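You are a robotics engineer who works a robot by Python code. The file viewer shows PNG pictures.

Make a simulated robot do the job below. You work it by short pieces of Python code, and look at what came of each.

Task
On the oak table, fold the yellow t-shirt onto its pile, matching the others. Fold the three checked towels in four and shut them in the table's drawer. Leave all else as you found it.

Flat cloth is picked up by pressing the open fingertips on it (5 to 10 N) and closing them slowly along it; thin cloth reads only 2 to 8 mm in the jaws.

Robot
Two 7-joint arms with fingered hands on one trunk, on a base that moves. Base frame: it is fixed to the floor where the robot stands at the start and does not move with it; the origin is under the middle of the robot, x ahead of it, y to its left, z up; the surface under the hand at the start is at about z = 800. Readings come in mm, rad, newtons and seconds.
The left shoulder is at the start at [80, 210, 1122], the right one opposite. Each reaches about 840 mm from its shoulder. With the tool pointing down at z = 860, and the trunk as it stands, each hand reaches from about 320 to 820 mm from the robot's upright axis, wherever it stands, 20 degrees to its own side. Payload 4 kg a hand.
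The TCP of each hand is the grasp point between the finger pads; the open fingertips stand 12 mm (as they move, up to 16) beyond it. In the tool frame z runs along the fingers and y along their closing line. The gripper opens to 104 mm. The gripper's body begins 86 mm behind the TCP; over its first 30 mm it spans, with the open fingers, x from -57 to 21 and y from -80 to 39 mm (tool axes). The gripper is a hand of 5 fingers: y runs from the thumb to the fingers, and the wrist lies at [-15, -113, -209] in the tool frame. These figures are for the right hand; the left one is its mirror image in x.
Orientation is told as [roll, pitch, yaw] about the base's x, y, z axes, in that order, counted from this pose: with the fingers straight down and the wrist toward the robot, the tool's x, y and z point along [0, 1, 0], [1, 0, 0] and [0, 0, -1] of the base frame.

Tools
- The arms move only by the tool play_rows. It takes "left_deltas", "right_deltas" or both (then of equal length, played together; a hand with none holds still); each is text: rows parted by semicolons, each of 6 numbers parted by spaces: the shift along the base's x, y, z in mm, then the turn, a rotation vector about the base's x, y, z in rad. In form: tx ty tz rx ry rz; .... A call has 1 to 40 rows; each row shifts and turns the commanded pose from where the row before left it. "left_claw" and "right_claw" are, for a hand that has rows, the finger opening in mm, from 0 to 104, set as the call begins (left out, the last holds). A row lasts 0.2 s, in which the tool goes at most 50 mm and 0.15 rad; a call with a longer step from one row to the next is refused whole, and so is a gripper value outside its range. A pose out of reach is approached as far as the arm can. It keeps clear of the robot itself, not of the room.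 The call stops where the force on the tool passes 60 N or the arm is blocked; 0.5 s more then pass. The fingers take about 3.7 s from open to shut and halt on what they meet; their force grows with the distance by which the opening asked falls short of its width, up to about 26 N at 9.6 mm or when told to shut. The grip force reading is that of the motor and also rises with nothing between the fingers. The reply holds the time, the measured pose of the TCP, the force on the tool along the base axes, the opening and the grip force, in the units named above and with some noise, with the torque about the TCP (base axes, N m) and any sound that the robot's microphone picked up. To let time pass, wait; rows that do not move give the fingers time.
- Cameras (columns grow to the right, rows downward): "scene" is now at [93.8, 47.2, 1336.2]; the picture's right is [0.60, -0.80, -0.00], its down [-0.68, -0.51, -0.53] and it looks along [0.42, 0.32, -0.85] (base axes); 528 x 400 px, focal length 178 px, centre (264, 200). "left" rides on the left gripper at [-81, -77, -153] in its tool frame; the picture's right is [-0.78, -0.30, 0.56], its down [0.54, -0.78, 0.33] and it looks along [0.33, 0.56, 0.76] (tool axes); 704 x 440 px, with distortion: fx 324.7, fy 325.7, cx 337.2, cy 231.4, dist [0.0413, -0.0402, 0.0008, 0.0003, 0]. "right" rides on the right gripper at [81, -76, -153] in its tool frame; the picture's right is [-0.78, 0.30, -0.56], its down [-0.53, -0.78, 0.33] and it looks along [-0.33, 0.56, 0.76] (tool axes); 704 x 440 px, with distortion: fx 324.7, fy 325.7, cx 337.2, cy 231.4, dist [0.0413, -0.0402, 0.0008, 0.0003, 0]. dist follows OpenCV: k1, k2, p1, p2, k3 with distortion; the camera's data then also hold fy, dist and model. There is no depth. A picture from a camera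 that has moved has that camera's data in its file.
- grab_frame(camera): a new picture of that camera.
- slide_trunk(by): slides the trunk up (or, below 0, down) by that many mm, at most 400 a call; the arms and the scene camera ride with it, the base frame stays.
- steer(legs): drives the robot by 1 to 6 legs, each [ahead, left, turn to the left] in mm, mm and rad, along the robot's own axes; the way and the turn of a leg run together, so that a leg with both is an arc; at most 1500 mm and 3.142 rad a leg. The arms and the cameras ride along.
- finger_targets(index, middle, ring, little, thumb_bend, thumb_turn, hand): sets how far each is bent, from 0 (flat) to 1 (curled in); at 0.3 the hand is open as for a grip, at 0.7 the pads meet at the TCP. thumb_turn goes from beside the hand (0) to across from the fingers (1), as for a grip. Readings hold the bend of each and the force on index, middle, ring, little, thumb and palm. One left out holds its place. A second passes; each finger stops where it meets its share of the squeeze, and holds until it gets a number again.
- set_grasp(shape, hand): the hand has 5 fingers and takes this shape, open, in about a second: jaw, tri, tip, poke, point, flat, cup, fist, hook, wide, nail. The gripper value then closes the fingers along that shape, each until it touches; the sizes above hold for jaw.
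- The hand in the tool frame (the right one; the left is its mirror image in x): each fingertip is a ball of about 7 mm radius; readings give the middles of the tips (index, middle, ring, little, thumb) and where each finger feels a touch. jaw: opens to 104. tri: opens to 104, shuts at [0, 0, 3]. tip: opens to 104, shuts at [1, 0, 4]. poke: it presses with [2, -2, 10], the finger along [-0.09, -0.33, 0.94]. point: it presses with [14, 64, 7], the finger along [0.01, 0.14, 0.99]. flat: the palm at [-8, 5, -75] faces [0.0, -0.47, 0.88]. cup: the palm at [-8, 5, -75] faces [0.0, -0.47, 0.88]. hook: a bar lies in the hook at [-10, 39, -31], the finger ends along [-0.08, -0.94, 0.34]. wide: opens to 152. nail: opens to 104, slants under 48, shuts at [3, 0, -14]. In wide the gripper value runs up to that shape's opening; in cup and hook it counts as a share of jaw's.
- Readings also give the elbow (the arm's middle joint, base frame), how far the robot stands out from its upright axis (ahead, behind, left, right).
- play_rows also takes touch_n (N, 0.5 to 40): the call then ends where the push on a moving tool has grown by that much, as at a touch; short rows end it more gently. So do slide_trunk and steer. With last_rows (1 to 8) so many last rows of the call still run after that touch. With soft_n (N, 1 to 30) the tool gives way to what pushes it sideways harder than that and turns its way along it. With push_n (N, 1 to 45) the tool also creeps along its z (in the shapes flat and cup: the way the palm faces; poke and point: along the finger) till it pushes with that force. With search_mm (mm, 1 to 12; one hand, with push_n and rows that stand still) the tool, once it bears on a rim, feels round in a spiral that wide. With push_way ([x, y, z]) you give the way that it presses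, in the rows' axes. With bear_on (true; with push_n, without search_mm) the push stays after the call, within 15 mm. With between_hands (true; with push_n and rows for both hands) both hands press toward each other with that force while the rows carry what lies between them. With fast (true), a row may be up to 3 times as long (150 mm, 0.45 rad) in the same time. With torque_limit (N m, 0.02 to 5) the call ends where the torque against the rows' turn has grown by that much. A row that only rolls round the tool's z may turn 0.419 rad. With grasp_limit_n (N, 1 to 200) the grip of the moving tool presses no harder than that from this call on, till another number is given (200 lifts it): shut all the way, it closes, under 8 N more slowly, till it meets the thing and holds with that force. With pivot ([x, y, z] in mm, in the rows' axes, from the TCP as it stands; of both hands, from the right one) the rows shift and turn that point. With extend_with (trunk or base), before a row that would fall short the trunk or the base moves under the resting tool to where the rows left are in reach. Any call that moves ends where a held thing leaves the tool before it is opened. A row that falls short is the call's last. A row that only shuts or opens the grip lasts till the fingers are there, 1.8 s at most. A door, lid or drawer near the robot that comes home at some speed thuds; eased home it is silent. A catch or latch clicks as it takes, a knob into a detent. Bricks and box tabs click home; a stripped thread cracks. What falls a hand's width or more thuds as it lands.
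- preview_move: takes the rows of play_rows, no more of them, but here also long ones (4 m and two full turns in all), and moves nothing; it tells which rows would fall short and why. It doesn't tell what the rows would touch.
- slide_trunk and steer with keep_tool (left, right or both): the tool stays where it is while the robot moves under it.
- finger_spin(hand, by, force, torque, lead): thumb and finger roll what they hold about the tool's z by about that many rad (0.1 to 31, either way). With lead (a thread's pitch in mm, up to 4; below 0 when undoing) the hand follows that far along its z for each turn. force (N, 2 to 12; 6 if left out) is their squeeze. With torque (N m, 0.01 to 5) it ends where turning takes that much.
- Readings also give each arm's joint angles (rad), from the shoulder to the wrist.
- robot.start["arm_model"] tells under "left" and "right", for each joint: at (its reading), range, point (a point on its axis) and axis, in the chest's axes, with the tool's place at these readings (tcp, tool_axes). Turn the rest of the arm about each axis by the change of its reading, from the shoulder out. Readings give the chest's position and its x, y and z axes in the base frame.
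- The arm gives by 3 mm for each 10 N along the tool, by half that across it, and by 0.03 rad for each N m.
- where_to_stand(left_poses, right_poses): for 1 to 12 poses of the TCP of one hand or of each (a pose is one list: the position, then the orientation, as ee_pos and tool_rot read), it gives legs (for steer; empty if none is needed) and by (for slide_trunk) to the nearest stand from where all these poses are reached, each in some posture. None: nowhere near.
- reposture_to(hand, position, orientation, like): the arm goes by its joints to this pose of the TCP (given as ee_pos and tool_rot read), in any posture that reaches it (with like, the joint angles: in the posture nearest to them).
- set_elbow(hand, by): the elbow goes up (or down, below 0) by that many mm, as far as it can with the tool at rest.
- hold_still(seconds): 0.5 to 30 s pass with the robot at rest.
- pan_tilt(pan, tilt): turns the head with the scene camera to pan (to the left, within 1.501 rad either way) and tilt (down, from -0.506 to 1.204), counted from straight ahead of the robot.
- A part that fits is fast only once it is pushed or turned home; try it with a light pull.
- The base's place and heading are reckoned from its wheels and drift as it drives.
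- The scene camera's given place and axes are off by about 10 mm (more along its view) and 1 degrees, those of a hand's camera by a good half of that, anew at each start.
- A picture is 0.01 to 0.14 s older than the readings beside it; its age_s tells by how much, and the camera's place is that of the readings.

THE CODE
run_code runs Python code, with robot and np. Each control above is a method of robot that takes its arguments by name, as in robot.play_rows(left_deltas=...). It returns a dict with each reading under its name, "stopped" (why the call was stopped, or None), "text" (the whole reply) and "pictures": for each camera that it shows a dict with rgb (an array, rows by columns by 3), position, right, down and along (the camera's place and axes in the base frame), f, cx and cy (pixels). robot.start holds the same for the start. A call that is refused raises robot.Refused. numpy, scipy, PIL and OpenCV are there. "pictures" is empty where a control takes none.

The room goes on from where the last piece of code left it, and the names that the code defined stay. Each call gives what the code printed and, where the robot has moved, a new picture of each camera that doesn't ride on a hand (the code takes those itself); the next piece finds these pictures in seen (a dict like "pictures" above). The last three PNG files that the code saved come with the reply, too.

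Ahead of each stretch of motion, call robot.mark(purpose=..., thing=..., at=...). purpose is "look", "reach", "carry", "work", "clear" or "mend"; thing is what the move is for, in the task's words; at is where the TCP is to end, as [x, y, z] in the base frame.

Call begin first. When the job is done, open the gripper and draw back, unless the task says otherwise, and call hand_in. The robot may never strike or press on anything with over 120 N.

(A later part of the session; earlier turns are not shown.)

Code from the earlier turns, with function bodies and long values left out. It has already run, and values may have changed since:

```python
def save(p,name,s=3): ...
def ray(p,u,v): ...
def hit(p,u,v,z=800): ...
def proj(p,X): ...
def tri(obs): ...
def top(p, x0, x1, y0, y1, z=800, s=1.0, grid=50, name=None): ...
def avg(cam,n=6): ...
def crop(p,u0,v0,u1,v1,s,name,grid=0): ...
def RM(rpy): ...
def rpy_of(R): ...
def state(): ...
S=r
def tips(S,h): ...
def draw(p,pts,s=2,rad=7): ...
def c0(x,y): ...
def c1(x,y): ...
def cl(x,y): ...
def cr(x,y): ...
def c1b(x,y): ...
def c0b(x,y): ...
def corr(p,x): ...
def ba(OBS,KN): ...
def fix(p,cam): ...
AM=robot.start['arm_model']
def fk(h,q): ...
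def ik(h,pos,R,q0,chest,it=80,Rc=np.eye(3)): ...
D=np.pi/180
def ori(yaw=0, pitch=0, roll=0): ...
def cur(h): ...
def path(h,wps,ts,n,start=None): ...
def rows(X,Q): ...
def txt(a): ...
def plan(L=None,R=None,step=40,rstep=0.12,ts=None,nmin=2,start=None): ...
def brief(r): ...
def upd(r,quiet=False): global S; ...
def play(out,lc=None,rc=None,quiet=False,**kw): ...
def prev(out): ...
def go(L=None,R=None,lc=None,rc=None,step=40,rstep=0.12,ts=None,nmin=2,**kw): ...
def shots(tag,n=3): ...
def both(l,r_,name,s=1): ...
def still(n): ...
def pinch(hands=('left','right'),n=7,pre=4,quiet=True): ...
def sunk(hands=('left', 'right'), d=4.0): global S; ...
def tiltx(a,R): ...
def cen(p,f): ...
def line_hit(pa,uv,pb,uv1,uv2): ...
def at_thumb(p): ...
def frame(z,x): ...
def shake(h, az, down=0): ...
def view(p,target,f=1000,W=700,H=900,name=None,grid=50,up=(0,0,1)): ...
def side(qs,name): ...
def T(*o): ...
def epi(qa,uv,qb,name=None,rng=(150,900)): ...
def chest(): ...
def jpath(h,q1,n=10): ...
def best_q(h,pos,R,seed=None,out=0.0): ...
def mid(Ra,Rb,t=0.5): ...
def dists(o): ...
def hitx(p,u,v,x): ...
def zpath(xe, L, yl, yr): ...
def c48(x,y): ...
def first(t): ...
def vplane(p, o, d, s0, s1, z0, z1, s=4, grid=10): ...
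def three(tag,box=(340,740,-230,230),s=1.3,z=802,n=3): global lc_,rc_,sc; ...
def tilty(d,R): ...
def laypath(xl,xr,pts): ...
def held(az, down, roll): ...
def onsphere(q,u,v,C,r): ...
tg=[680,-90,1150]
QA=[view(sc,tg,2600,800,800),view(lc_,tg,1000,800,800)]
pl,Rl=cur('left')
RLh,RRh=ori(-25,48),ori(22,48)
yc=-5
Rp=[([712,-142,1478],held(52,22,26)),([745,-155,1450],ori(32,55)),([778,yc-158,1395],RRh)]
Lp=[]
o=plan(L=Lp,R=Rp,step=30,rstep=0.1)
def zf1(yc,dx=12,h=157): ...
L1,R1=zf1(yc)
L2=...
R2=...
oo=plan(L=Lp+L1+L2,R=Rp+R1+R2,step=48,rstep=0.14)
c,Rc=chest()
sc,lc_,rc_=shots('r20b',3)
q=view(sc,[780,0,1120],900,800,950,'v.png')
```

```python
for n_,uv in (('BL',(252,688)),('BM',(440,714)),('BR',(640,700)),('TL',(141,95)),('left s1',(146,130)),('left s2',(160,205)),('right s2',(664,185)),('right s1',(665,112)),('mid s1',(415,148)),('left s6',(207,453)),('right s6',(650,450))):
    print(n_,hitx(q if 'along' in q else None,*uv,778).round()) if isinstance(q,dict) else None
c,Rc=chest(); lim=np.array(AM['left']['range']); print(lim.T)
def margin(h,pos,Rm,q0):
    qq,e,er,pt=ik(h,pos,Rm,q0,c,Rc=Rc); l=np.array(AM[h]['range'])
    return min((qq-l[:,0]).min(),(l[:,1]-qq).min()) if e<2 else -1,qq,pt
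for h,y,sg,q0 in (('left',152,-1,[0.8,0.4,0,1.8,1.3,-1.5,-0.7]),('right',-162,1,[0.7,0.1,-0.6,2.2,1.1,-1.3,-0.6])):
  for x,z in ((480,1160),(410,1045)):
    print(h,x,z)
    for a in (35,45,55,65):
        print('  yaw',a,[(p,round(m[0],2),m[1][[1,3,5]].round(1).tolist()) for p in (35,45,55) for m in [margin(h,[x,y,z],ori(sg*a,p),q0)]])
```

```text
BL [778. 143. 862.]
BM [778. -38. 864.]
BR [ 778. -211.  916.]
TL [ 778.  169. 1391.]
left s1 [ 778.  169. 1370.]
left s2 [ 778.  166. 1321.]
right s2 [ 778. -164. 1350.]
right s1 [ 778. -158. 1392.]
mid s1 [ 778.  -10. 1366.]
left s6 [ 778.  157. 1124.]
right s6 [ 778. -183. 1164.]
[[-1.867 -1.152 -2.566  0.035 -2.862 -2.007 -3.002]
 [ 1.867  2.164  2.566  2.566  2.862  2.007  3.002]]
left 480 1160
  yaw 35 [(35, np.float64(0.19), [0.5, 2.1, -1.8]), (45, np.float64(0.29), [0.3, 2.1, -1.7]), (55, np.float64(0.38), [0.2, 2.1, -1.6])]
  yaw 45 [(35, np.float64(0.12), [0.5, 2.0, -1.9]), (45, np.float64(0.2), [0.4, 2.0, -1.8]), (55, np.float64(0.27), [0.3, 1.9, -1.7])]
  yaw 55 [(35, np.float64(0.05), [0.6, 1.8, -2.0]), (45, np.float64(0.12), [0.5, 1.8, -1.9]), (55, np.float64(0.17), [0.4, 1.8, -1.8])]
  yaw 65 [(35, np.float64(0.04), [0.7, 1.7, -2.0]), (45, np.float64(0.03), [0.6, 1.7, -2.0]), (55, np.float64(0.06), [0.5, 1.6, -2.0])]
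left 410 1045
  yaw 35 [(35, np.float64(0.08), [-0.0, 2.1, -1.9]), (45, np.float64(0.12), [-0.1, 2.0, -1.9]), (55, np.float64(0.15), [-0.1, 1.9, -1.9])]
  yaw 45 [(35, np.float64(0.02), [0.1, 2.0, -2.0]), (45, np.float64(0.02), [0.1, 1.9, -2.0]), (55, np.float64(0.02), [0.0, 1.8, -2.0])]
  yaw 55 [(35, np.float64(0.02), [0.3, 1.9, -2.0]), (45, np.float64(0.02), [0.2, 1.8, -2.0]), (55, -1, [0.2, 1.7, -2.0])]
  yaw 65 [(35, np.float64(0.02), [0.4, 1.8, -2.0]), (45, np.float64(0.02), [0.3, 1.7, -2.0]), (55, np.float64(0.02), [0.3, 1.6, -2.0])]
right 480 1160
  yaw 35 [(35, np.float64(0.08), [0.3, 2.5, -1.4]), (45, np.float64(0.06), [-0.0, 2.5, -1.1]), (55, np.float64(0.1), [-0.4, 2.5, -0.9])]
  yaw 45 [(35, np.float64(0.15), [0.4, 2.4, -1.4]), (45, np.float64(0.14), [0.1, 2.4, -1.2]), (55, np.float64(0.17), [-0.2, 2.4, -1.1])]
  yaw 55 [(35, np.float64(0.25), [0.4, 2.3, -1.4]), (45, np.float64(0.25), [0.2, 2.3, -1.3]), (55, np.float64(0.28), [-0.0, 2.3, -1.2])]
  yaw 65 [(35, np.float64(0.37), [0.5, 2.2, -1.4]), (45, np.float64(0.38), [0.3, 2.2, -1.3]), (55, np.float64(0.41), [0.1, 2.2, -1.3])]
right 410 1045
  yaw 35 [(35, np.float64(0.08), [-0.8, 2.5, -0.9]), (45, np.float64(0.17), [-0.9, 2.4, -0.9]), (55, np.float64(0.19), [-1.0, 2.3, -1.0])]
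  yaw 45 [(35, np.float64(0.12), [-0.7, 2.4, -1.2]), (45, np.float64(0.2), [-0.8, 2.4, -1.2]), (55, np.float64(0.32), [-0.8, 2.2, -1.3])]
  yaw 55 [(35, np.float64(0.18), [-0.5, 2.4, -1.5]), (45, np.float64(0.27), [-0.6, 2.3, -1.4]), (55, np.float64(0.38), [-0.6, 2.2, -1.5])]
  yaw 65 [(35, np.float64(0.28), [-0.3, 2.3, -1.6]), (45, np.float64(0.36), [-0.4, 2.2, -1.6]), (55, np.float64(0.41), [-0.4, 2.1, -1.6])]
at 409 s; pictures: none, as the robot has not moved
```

```python
yc=-22; h_=158
W=[(778,1356,25,22,48,48),(742,1332,29,30,50,48),(650,1291,34,42,52,47),(574,1237,38,52,53,45),(497,1151,40,60,53,42),(433,1043,40,66,52,38)]
L1=[([x,yc+h_,z],ori(-a,pa)) for x,z,a,b,pa,pb in W]; R1=[([x,yc-h_,z-20],ori(b,pb)) for x,z,a,b,pa,pb in W]
L2=[([418,yc+h_,1022],ori(-40,50)),([495,yc+h_,950],ori(-36,35)),([590,yc+h_,864],ori(-26,14)),([690,yc+h_,825],ori(-15,2))]
R2=[([418,yc-h_,1002],ori(66,36)),([485,yc-h_,935],ori(55,28)),([572,yc-h_,858],ori(36,12)),([668,yc-h_,825],ori(15,2))]
oo=plan(L=L1+L2,R=R1+R2,step=40,rstep=0.14); pv2=prev(oo)
for h,W_ in (('left',L1+L2),('right',R1+R2)):
    qq=np.array(S[h+'_joint angles'])
    for p,Rm in W_:
        qq,e,er,pt=ik(h,p,Rm,qq,c,Rc=Rc); print(h,np.round(p),qq.round(2),round(e,1),pt[3].round(),pt[5].round())
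```

```text
preview 29 rows: every row is in reach
left fingertips at the last pose, as now bent (base frame): [[694.0, 127.0, 820.0], [695.0, 147.0, 822.0], [697.0, 162.0, 825.0], [703.0, 176.0, 837.0], [691.0, 136.0, 823.0]]
right fingertips at the last pose, as now bent (base frame): [[670.0, -171.0, 821.0], [674.0, -188.0, 821.0], [675.0, -206.0, 825.0], [681.0, -221.0, 838.0], [663.0, -183.0, 823.0]]
left [ 778  136 1356] [ 0.42  1.24 -0.05  1.25  0.93 -1.19 -0.48] 0.0 [ 415.  193. 1162.] [ 575.  247. 1412.]
left [ 742  136 1332] [ 0.45  1.11 -0.02  1.39  1.04 -1.25 -0.53] 0.0 [ 396.  194. 1128.] [ 545.  262. 1380.]
left [ 650  136 1291] [ 0.55  0.86  0.05  1.7   1.21 -1.4  -0.55] 0.0 [ 346.  191. 1068.] [ 464.  280. 1330.]
left [ 574  136 1237] [ 0.64  0.6   0.12  1.9   1.4  -1.52 -0.65] 0.2 [ 287.  170. 1021.] [ 397.  293. 1272.]
left [ 497  136 1151] [ 0.76  0.25  0.19  2.01  1.58 -1.66 -0.89] 0.0 [204. 113. 983.] [ 326.  299. 1186.]
left [ 433  136 1043] [ 0.85 -0.08  0.27  1.92  1.65 -1.81 -1.29] 0.0 [139.  43. 982.] [ 263.  298. 1082.]
left [ 418  136 1022] [ 0.86 -0.12  0.3   1.91  1.62 -1.86 -1.35] 0.0 [132.  34. 983.] [ 249.  297. 1070.]
left [495 136 950] [ 0.76 -0.04  0.09  1.81  1.25 -1.54 -1.36] 0.0 [140.  54. 980.] [ 332.  273. 1056.]
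left [590 136 864] [ 0.56  0.16 -0.12  1.55  0.74 -1.16 -1.  ] 0.2 [185.  96. 980.] [ 452.  220. 1040.]
left [690 136 825] [ 0.36  0.51 -0.21  1.08  0.44 -0.97 -0.55] 0.1 [ 282.  129. 1008.] [ 577.  182. 1030.]
right [ 778 -180 1336] [ 0.19  1.19 -0.49  1.45  0.45 -0.99  0.19] 0.1 [ 432. -399. 1152.] [ 569. -281. 1392.]
right [ 742 -180 1312] [ 0.27  1.09 -0.49  1.58  0.65 -0.99  0.05] 0.1 [ 411. -418. 1124.] [ 549. -309. 1368.]
right [ 650 -180 1271] [ 0.43  0.88 -0.51  1.86  0.93 -1.08 -0.11] 0.2 [ 363. -440. 1075.] [ 489. -345. 1331.]
right [ 574 -180 1217] [ 0.57  0.65 -0.56  2.04  1.15 -1.18 -0.31] 0.4 [ 302. -441. 1030.] [ 445. -369. 1285.]
right [ 497 -180 1131] [ 0.76  0.25 -0.64  2.17  1.25 -1.34 -0.67] 0.0 [ 200. -390.  984.] [ 398. -382. 1211.]
right [ 433 -180 1023] [ 0.91 -0.22 -0.59  2.13  1.18 -1.63 -1.2 ] 0.2 [ 106. -284.  990.] [ 358. -386. 1118.]
right [ 418 -180 1002] [ 0.9  -0.31 -0.54  2.14  1.12 -1.66 -1.29] 0.0 [  89. -263.  999.] [ 344. -382. 1105.]
right [ 485 -180  935] [ 0.91 -0.24 -0.71  1.95  0.89 -1.32 -1.23] 0.3 [ 101. -281.  992.] [ 383. -351. 1067.]
right [ 572 -180  858] [ 0.8   0.15 -1.1   1.64  0.43 -0.89 -0.4 ] 0.1 [ 177. -378.  981.] [ 456. -283. 1039.]
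right [ 668 -180  825] [ 0.28  0.58 -0.95  1.18  0.2  -0.9   0.41] 0.2 [ 309. -398. 1021.] [ 555. -226. 1030.]
at 409 s; pictures: scene
```

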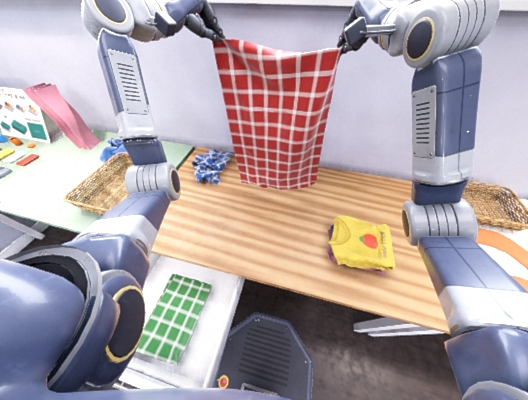

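```python
robot.mark(purpose='work',thing='red checked towel',at=[433,136,1043])
o=plan(L=L1,R=R1,step=26,rstep=0.12); print(dists(o).round())
play(o)
sc,lc_,rc_=shots('r21b',3); both(lc_,rc_,'both.png'); top(sc,340,820,-300,260,802,2,50,'top.png')
```

```text
[315. 316. 316. 317. 317. 317. 317. 317. 317. 317. 317. 317. 317. 317. 317. 317. 317. 317. 317. 317. 317. 317. 317. 317. 317. 317. 317.]
t=415.6 stopped=None
 l: p=[432.6, 136.1, 1043.8] rot=[0.002, -0.908, -0.7] F=[-1.2, -2.5, 0.3] w=0.0 g=25.7 ff=[0.0, 0.0, 0.1, 0.0, 0.0, 0.0] elb=[136.0, 44.0, 982.0]
 r: p=[432.8, -179.7, 1024.1] rot=[0.002, -0.665, 1.145] F=[1.0, 0.6, 0.2] w=0.0 g=26.1 ff=[0.0, 0.0, 0.0, 0.1, 0.0, 0.0] elb=[102.0, -287.0, 990.0]
 base=[82.7, -128.2, 0.004] chest=[83.1, -131.2, 1279.7]
at 416 s; pictures: scene, both.png, top.png
```

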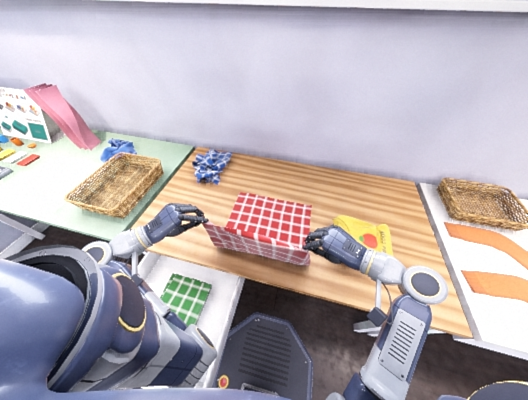

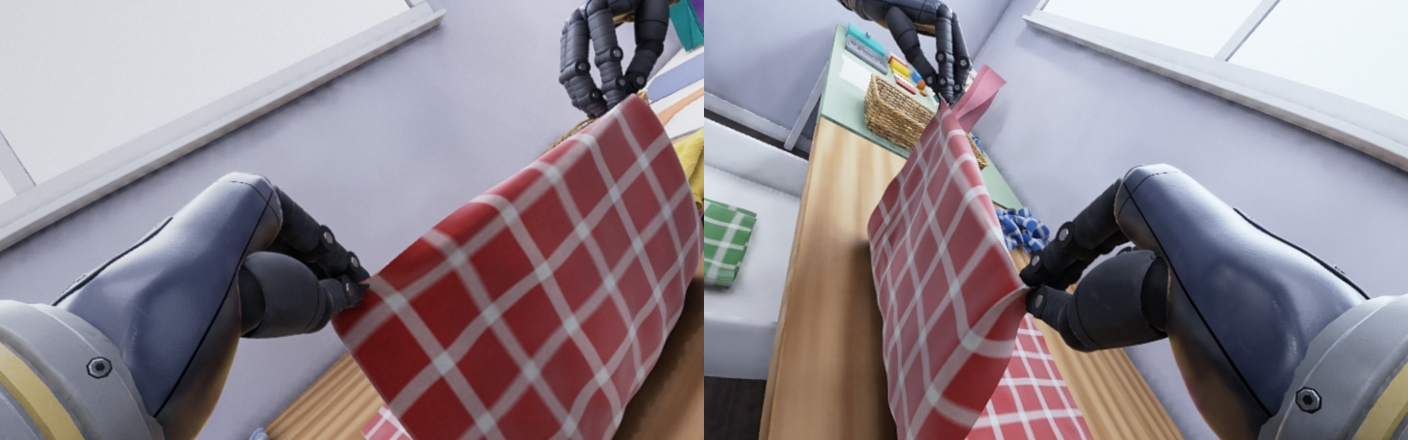

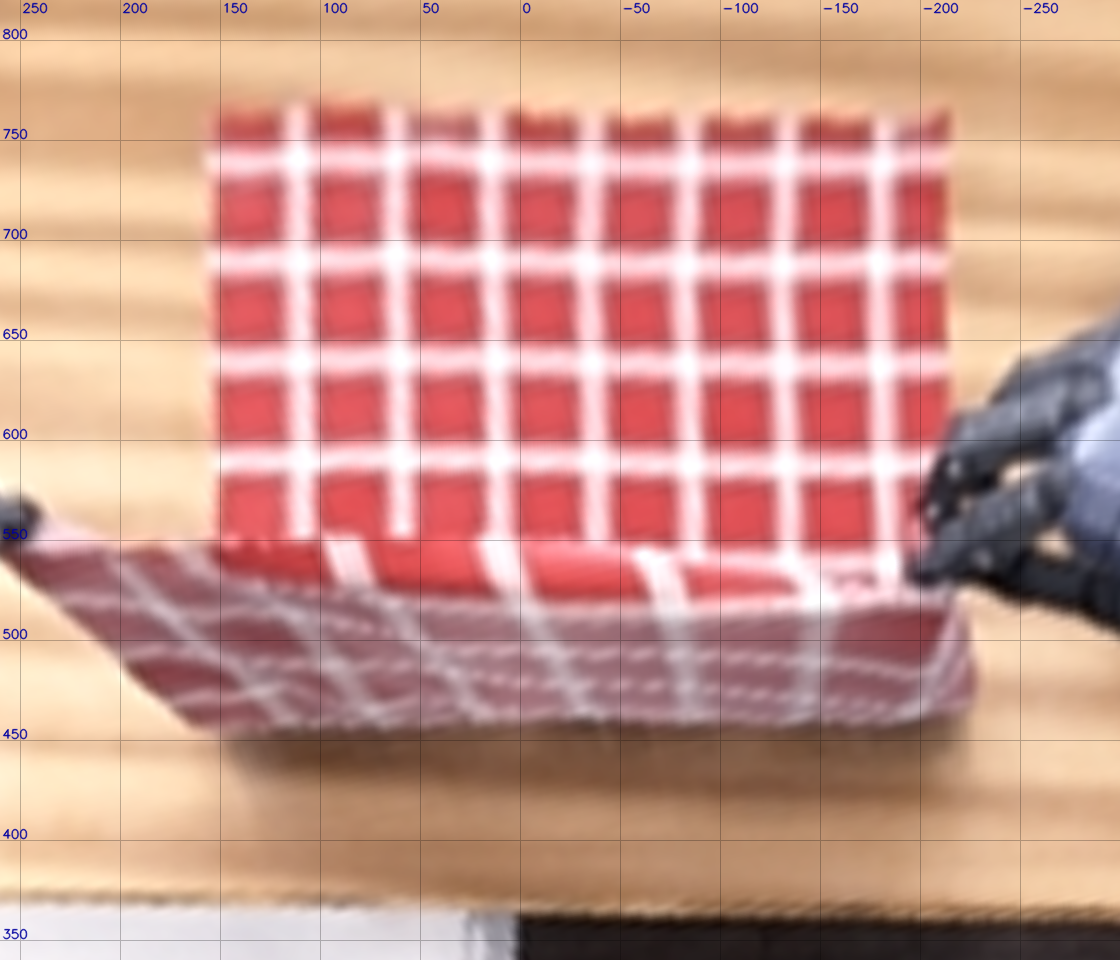

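```python
robot.mark(purpose='work',thing='red checked towel',at=[750,136,825])
L2=[([489,136,1028],ori(-38,48)),([569,136,955],ori(-32,34)),([660,136,872],ori(-22,20)),([700,136,852],ori(-16,16))]
R2=[([486,-180,1008],ori(60,36)),([561,-180,940],ori(45,30)),([643,-180,866],ori(26,22)),([680,-180,854],ori(16,20))]
o=plan(L=L2,R=R2,step=24,rstep=0.1); pv=prev(o)
if 'every row is in reach' in pv['text']:
    play(o)
    sc,lc_,rc_=shots('r22b',3); both(lc_,rc_,'both.png'); top(sc,400,860,-300,260,802,2,50,'top.png')
```

```text
preview 16 rows: every row is in reach
left fingertips at the last pose, as now bent (base frame): [[705.0, 127.0, 848.0], [706.0, 147.0, 849.0], [708.0, 162.0, 851.0], [711.0, 177.0, 864.0], [702.0, 136.0, 850.0]]
right fingertips at the last pose, as now bent (base frame): [[684.0, -171.0, 850.0], [688.0, -187.0, 850.0], [688.0, -206.0, 852.0], [690.0, -222.0, 865.0], [676.0, -184.0, 849.0]]
t=420.0 stopped=None
 l: p=[699.9, 136.6, 851.4] rot=[0.002, -0.274, -0.285] F=[-1.9, 0.0, 0.3] w=0.0 g=26.0 ff=[0.0, 0.0, 0.1, 0.1, 0.0, 0.0] elb=[254.0, 116.0, 997.0]
 r: p=[681.0, -180.1, 853.4] rot=[0.002, -0.349, 0.283] F=[-1.8, -0.7, -0.8] w=0.0 g=26.4 ff=[0.1, 0.0, 0.0, 0.0, 0.0, 0.0] elb=[240.0, -372.0, 991.0]
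 base=[82.7, -128.2, 0.004] chest=[84.8, -131.2, 1279.8]
at 420 s; pictures: scene, both.png, top.png
```

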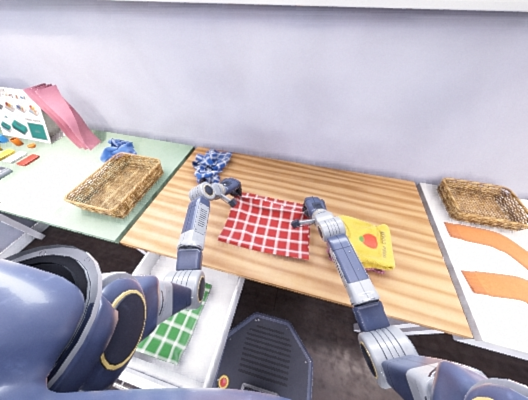

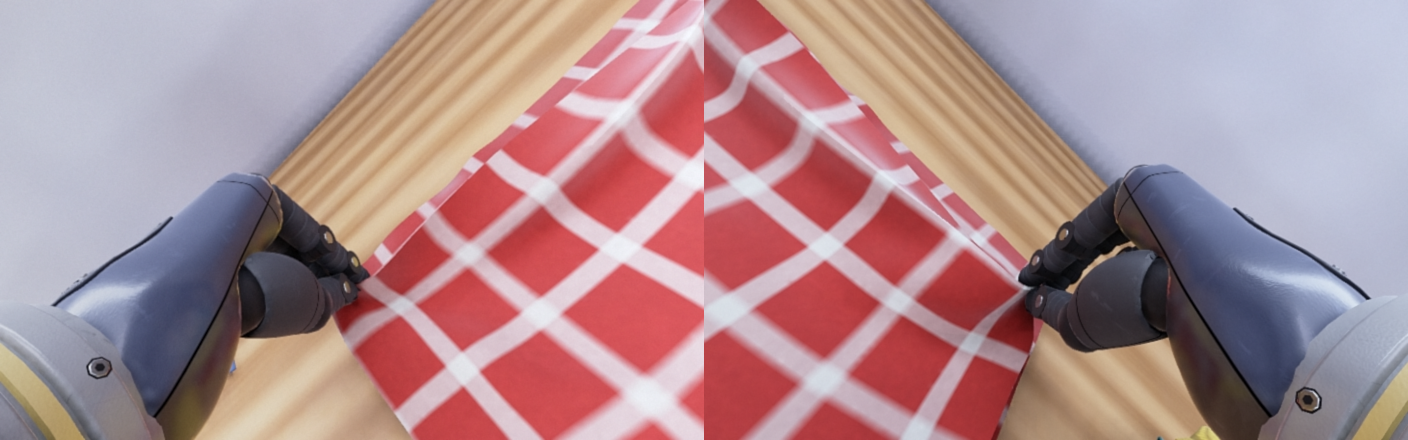

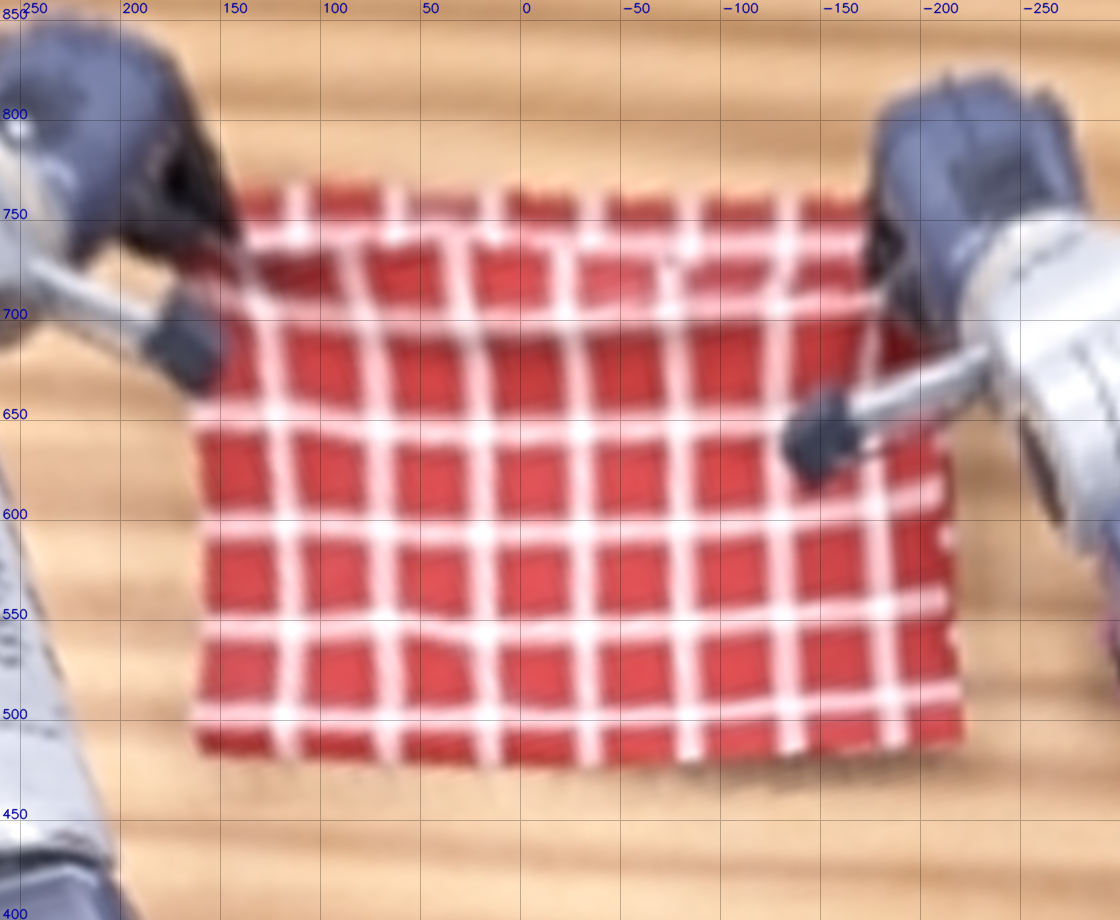

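```python
L2=[([734,135,846],ori(-12,12)),([749,135,837],ori(-10,9)),([751,135,821],ori(-10,6))]
R2=[([713,-181,850],ori(10,20)),([728,-181,842],ori(7,16)),([728,-181,821],ori(6,8))]
o=plan(L=L2,R=R2,step=12,rstep=0.1); pv=prev(o)
if 'every row is in reach' in pv['text']:
    play(o)
    three('r23b',box=(430,830,-260,200))
```

```text
preview 8 rows: every row is in reach
left fingertips at the last pose, as now bent (base frame): [[756.0, 126.0, 817.0], [758.0, 146.0, 817.0], [756.0, 161.0, 821.0], [759.0, 176.0, 833.0], [756.0, 135.0, 820.0]]
right fingertips at the last pose, as now bent (base frame): [[731.0, -173.0, 816.0], [733.0, -190.0, 816.0], [731.0, -208.0, 820.0], [732.0, -224.0, 833.0], [722.0, -183.0, 818.0]]
t=422.1 stopped=None
 l: p=[751.7, 134.6, 820.7] rot=[0.0, -0.11, -0.176] F=[-1.4, -1.0, 1.2] w=0.0 g=26.0 ff=[0.0, 0.0, 0.0, 0.0, 0.0, 0.0] elb=[321.0, 122.0, 1030.0]
 r: p=[727.0, -181.3, 820.1] rot=[-0.007, -0.134, 0.106] F=[0.9, -0.1, 0.0] w=0.0 g=26.0 ff=[0.0, 0.0, 0.0, 0.1, 0.0, 0.1] elb=[322.0, -354.0, 1024.9]
 base=[82.7, -128.2, 0.004] chest=[85.7, -131.1, 1280.1]
at 422 s; pictures: scene, top.png, both.png
```

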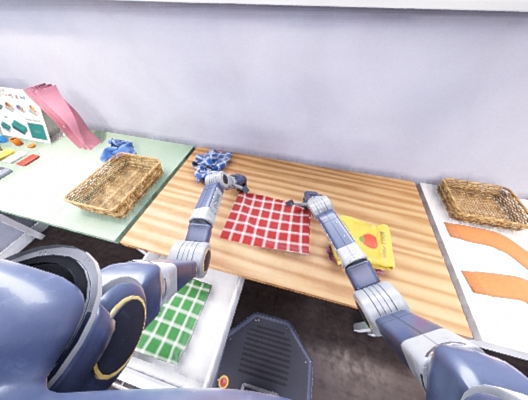

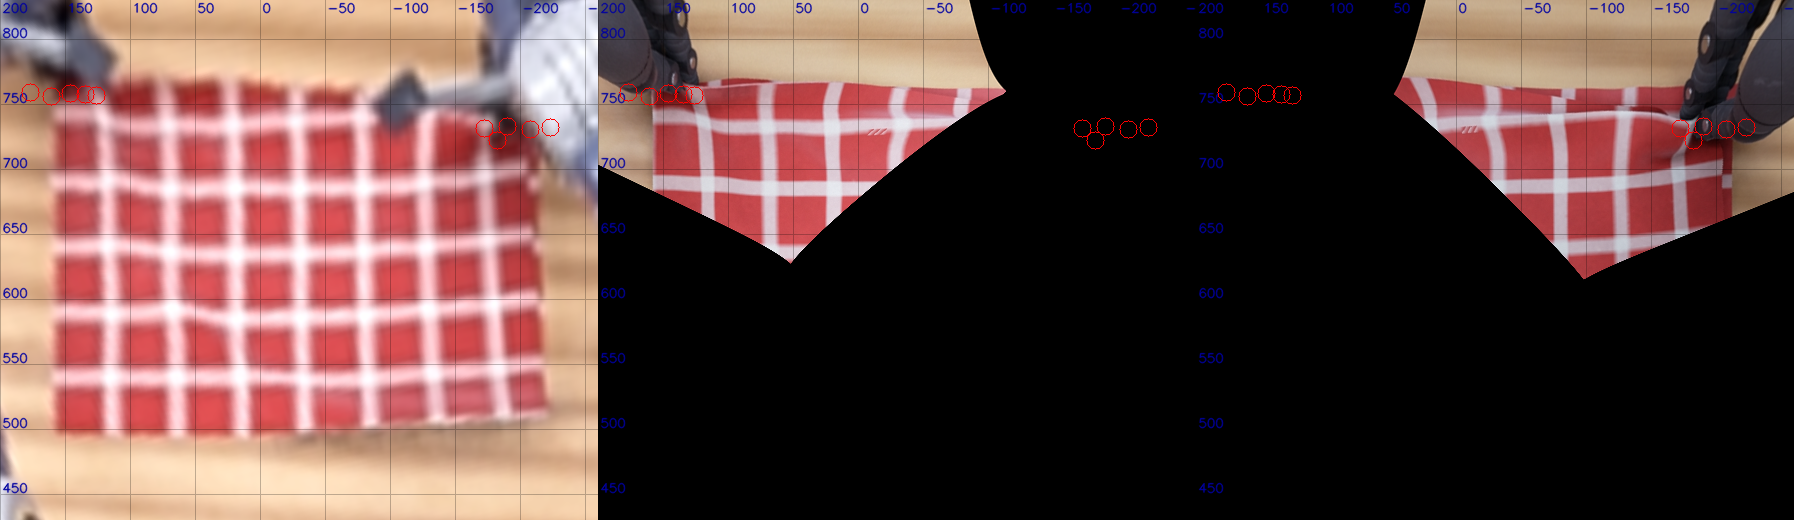

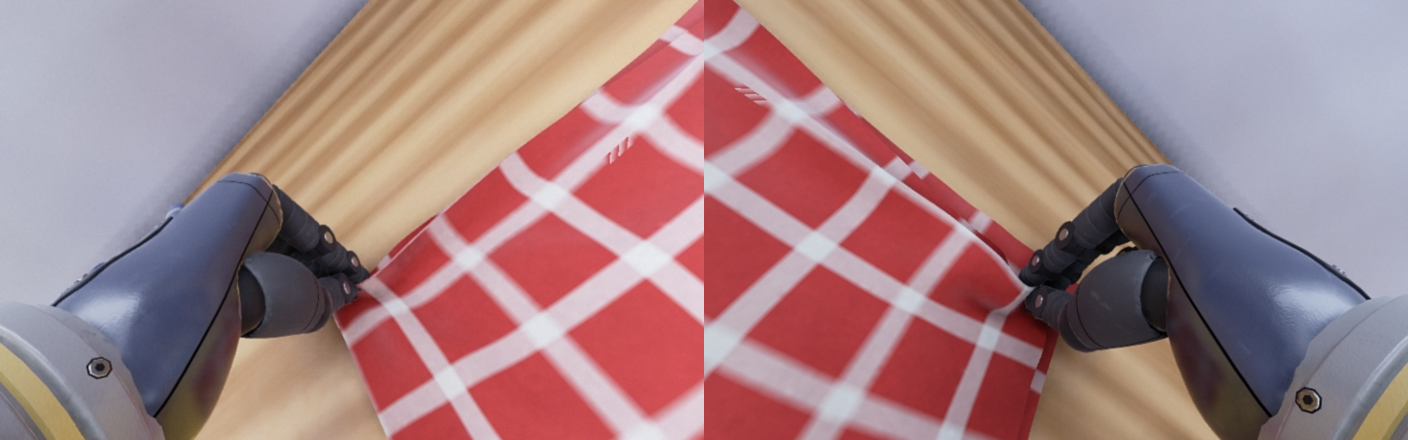

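```python
robot.mark(purpose='clear',thing='red checked towel',at=[760,140,870])
upd(robot.play_rows(left_deltas='1 0 0 0 0 0; 1 0 0 0 0 0; 0 0 0 0 0 0',right_deltas='0 -3 -2 0 0 0; 0 -2 -1 0 0 0; 0 0 0 0 0 0',left_claw=26,right_claw=36),True)
o=plan(L=[([757,138,835],ori(-10,6)),([752,140,880],ori(-22,6))],R=[([730,-187,832],ori(6,8)),([722,-185,880],ori(18,6))],step=22)
play(o,40,44)
three('r24b',box=(430,830,-260,200))
```

```text
t=424.8 stopped=None
 l: p=[752.2, 140.3, 880.5] rot=[0.0, -0.103, -0.384] F=[-1.0, -0.7, 0.7] w=40.2 g=0.0 ff=[0.0, 0.0, 0.0, 0.0, 0.0, 0.1] elb=[338.0, 138.0, 1045.0]
 r: p=[722.3, -185.1, 879.9] rot=[-0.003, -0.11, 0.316] F=[-0.3, 1.5, -0.7] w=43.5 g=0.0 ff=[0.0, 0.0, 0.0, 0.0, 0.0, 0.1] elb=[328.0, -374.0, 1031.0]
 base=[82.7, -128.2, 0.004] chest=[85.9, -131.0, 1280.1]
at 425 s; pictures: scene, top.png, both.png
```

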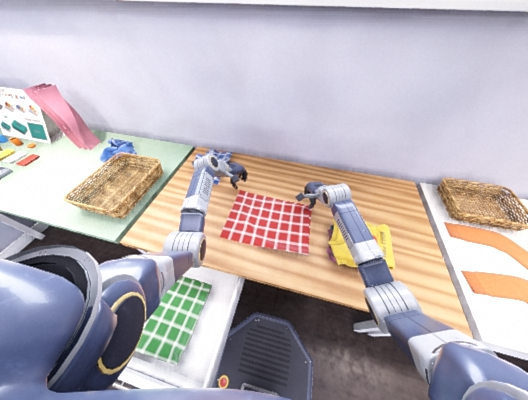

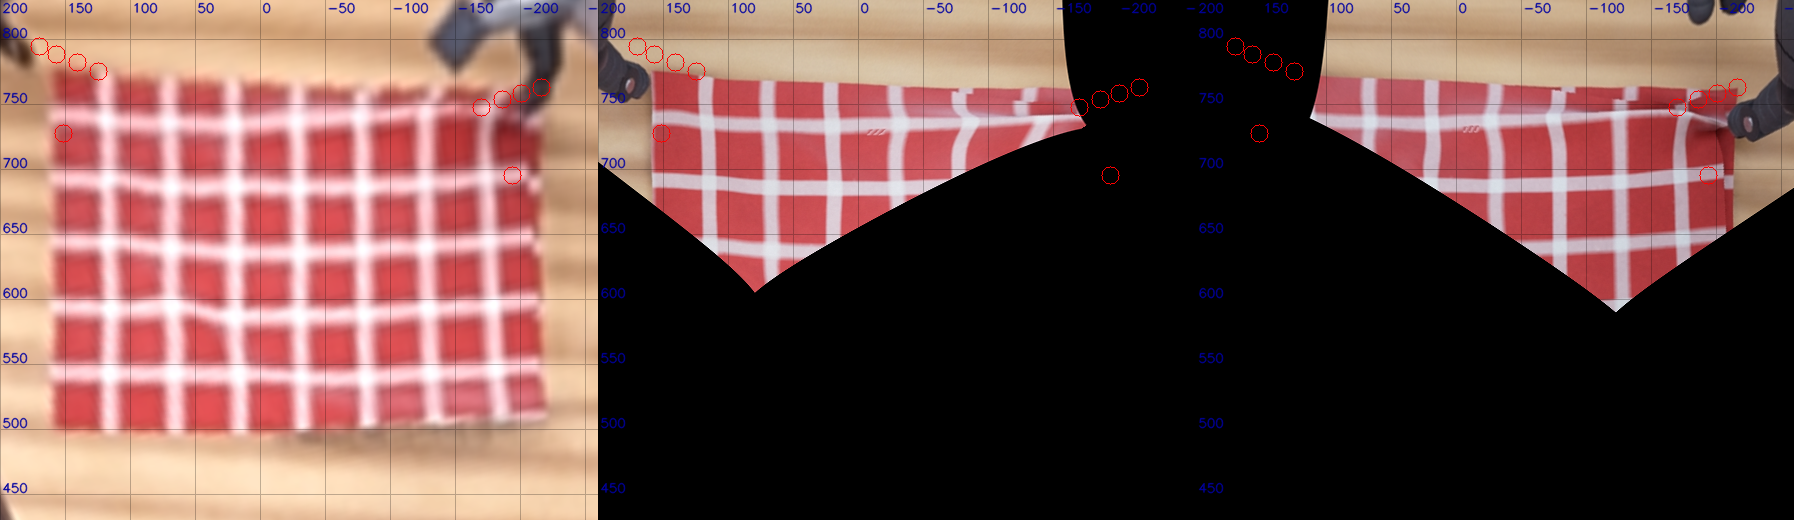

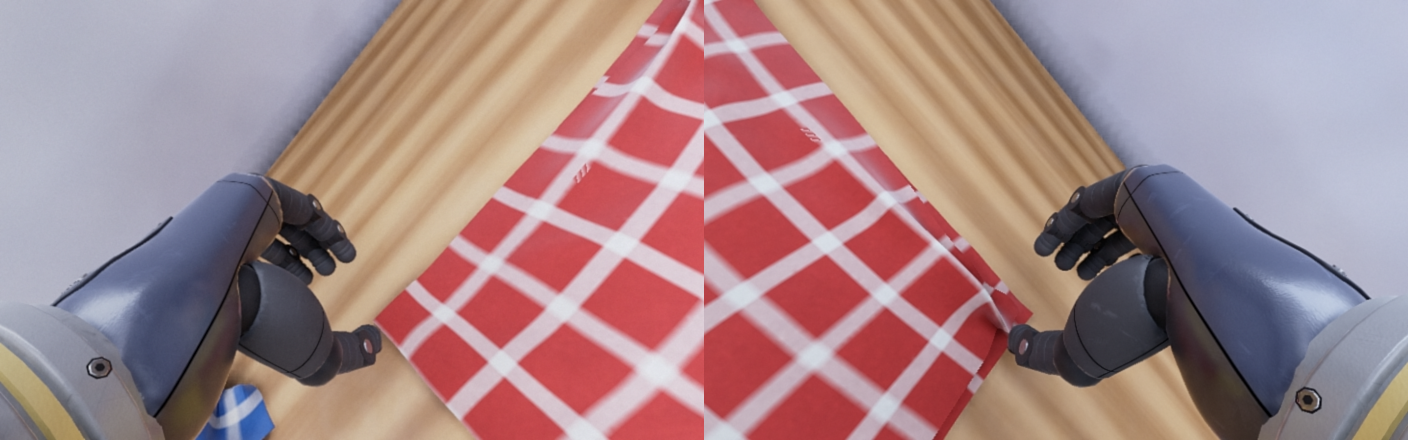

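```python
sc,lc_,rc_=shots('r24b',6)
tg=[735,-170,810]
QA=[view(rc_,tg,1500,800,600),view(lc_,tg,2600,800,600)]; side(QA,'v.png'); view(sc,tg,4000,800,600,'s.png')
```

```text
at 425 s; pictures: v.png, s.png
```

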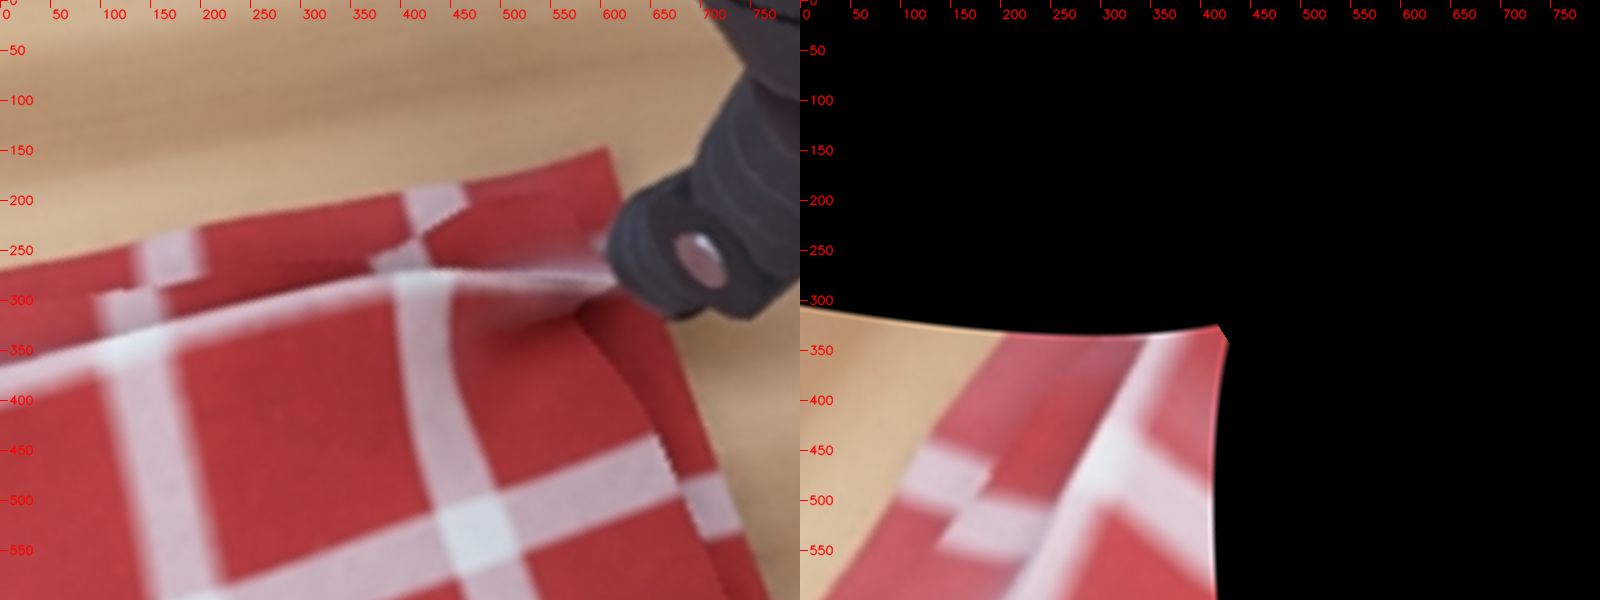

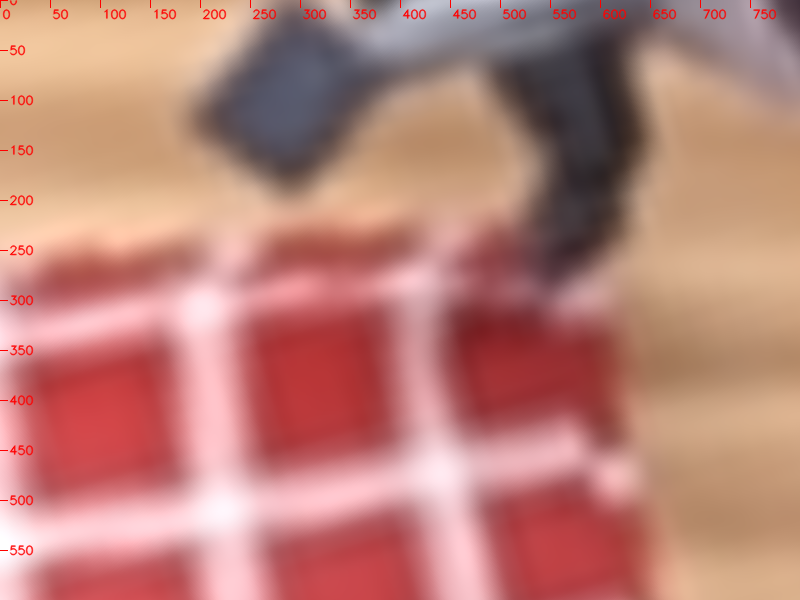

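```python
robot.mark(purpose='reach',thing='red checked towel',at=[737,-27,815])
r=upd(robot.steer(legs=[[74,-24,0]]))
Lp=[([785,60,890],ori(-55,3)),([740,-20,860],ori(-88,0)),([737,-27,832],ori(-90,0))]
Rp=[([640,-150,895],ori(55,3)),([526,-38,860],ori(88,0)),([521,-28,832],ori(90,0))]
o=plan(L=Lp,R=Rp,step=40,rstep=0.13); pv=prev(o); print(dists(o).round())
if 'every row is in reach' in pv['text']:
    play(o,58,58)
    three('r25b',box=(430,830,-260,200))
```

```text
t=426.5 stopped=None
 l: p=[828.1, 114.7, 880.5] rot=[0.0, -0.101, -0.387] F=[-1.2, -0.8, -0.2] w=40.2 g=0.0 ff=[0.0, 0.0, 0.0, 0.0, 0.0, 0.0] elb=[414.0, 114.0, 1045.0]
 r: p=[797.3, -211.0, 880.1] rot=[0.003, -0.106, 0.311] F=[-0.3, 0.5, -2.4] w=43.5 g=0.0 ff=[0.0, 0.0, 0.0, 0.1, 0.0, 0.0] elb=[403.0, -399.0, 1031.0]
 base=[157.6, -157.2, 0.005] chest=[161.8, -154.8, 1280.1]
preview 12 rows: every row is in reach
left fingertips at the last pose, as now bent (base frame): [[731.0, -54.0, 828.0], [748.0, -54.0, 828.0], [765.0, -54.0, 832.0], [779.0, -57.0, 844.0], [737.0, 1.0, 829.0]]
right fingertips at the last pose, as now bent (base frame): [[515.0, 2.0, 828.0], [532.0, 2.0, 828.0], [548.0, 2.0, 832.0], [564.0, 4.0, 844.0], [521.0, -57.0, 829.0]]
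[323. 313. 299. 283. 267. 252. 234. 219. 213. 214. 216. 216.]
t=429.5 stopped=None
 l: p=[737.3, -27.2, 832.0] rot=[-0.002, 0.0, -1.573] F=[-0.9, -0.3, 0.2] w=56.6 g=0.1 ff=[0.0, 0.1, 0.0, 0.0, 0.1, 0.0] elb=[451.0, 90.0, 1072.0]
 r: p=[521.2, -27.8, 832.2] rot=[0.005, -0.002, 1.573] F=[0.6, 0.7, 0.7] w=56.4 g=0.0 ff=[0.0, 0.1, 0.0, 0.1, 0.0, 0.0] elb=[359.0, -383.0, 1005.0]
 base=[157.5, -157.2, 0.005] chest=[161.0, -154.7, 1280.1]
at 430 s; pictures: scene, top.png, both.png
```

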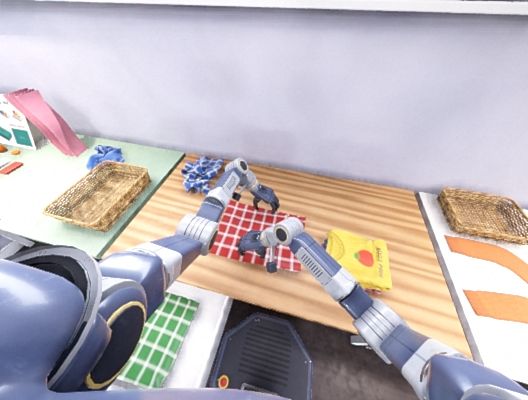

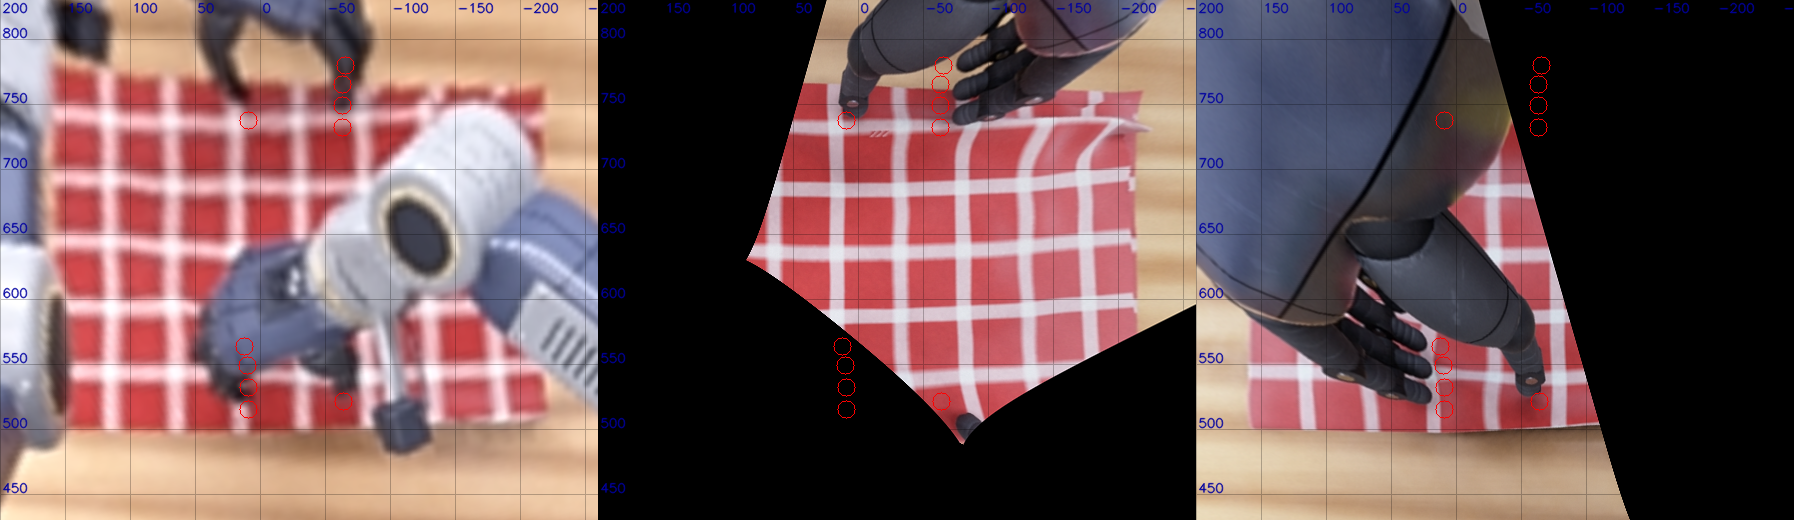

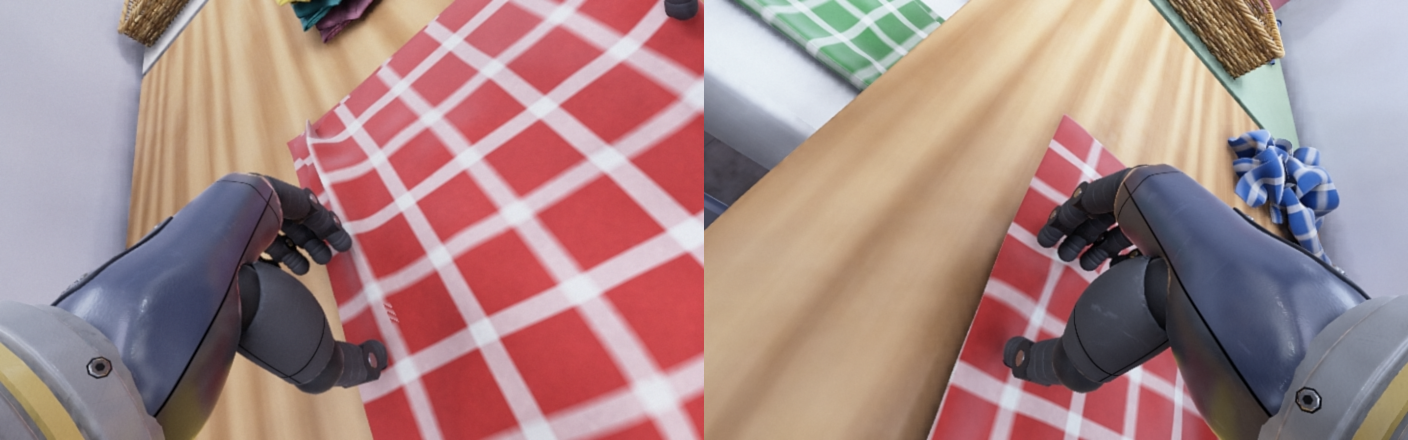

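```python
o=plan(L=[([733,-27,818],ori(-90,0))],R=[([522,-28,818],ori(90,0))],step=10)
play(o,60,60,quiet=True)
robot.mark(purpose='work',thing='red checked towel',at=[733,-27,868])
pinch(n=9,pre=7); sunk()
o=plan(L=[([733,-27,868],ori(-90,0))],R=[([522,-28,868],ori(90,0))],step=14)
play(o)
three('r26b',box=(430,830,-260,200))
```

```text
pressed [([733.0, -27.2, 812.3], [-2.3, 0.2, 9.8]), ([521.8, -27.8, 812.5], [-1.9, -0.5, 9.4])]
t=436.0 stopped=None
 l: p=[734.0, -28.1, 814.3] rot=[0.007, -0.003, -1.571] F=[-0.7, -1.6, 9.6] w=0.0 g=25.8 ff=[0.0, 0.0, 0.0, 0.0, 0.1, 0.1] elb=[449.0, 89.0, 1070.0]
 r: p=[523.1, -28.3, 812.4] rot=[-0.009, 0.002, 1.571] F=[-0.6, -1.3, 8.2] w=0.0 g=25.8 ff=[0.0, 0.0, 0.1, 0.0, 0.1, 0.1] elb=[356.0, -382.0, 1004.0]
 base=[157.5, -157.2, 0.005] chest=[159.2, -155.6, 1280.2]
t=437.5 stopped=None
 l: p=[732.0, -25.5, 867.4] rot=[0.002, -0.002, -1.571] F=[-1.4, 0.0, 0.0] w=0.0 g=25.8 ff=[0.0, 0.0, 0.0, 0.0, 0.0, 0.1] elb=[443.0, 94.0, 1066.0]
 r: p=[520.7, -27.8, 867.3] rot=[0.007, -0.002, 1.573] F=[-1.5, 1.1, -2.6] w=0.0 g=26.1 ff=[0.1, 0.0, 0.0, 0.1, 0.1, 0.0] elb=[367.0, -382.0, 1009.0]
 base=[157.5, -157.2, 0.005] chest=[160.9, -154.6, 1280.1]
at 437 s; pictures: scene, top.png, both.png
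```

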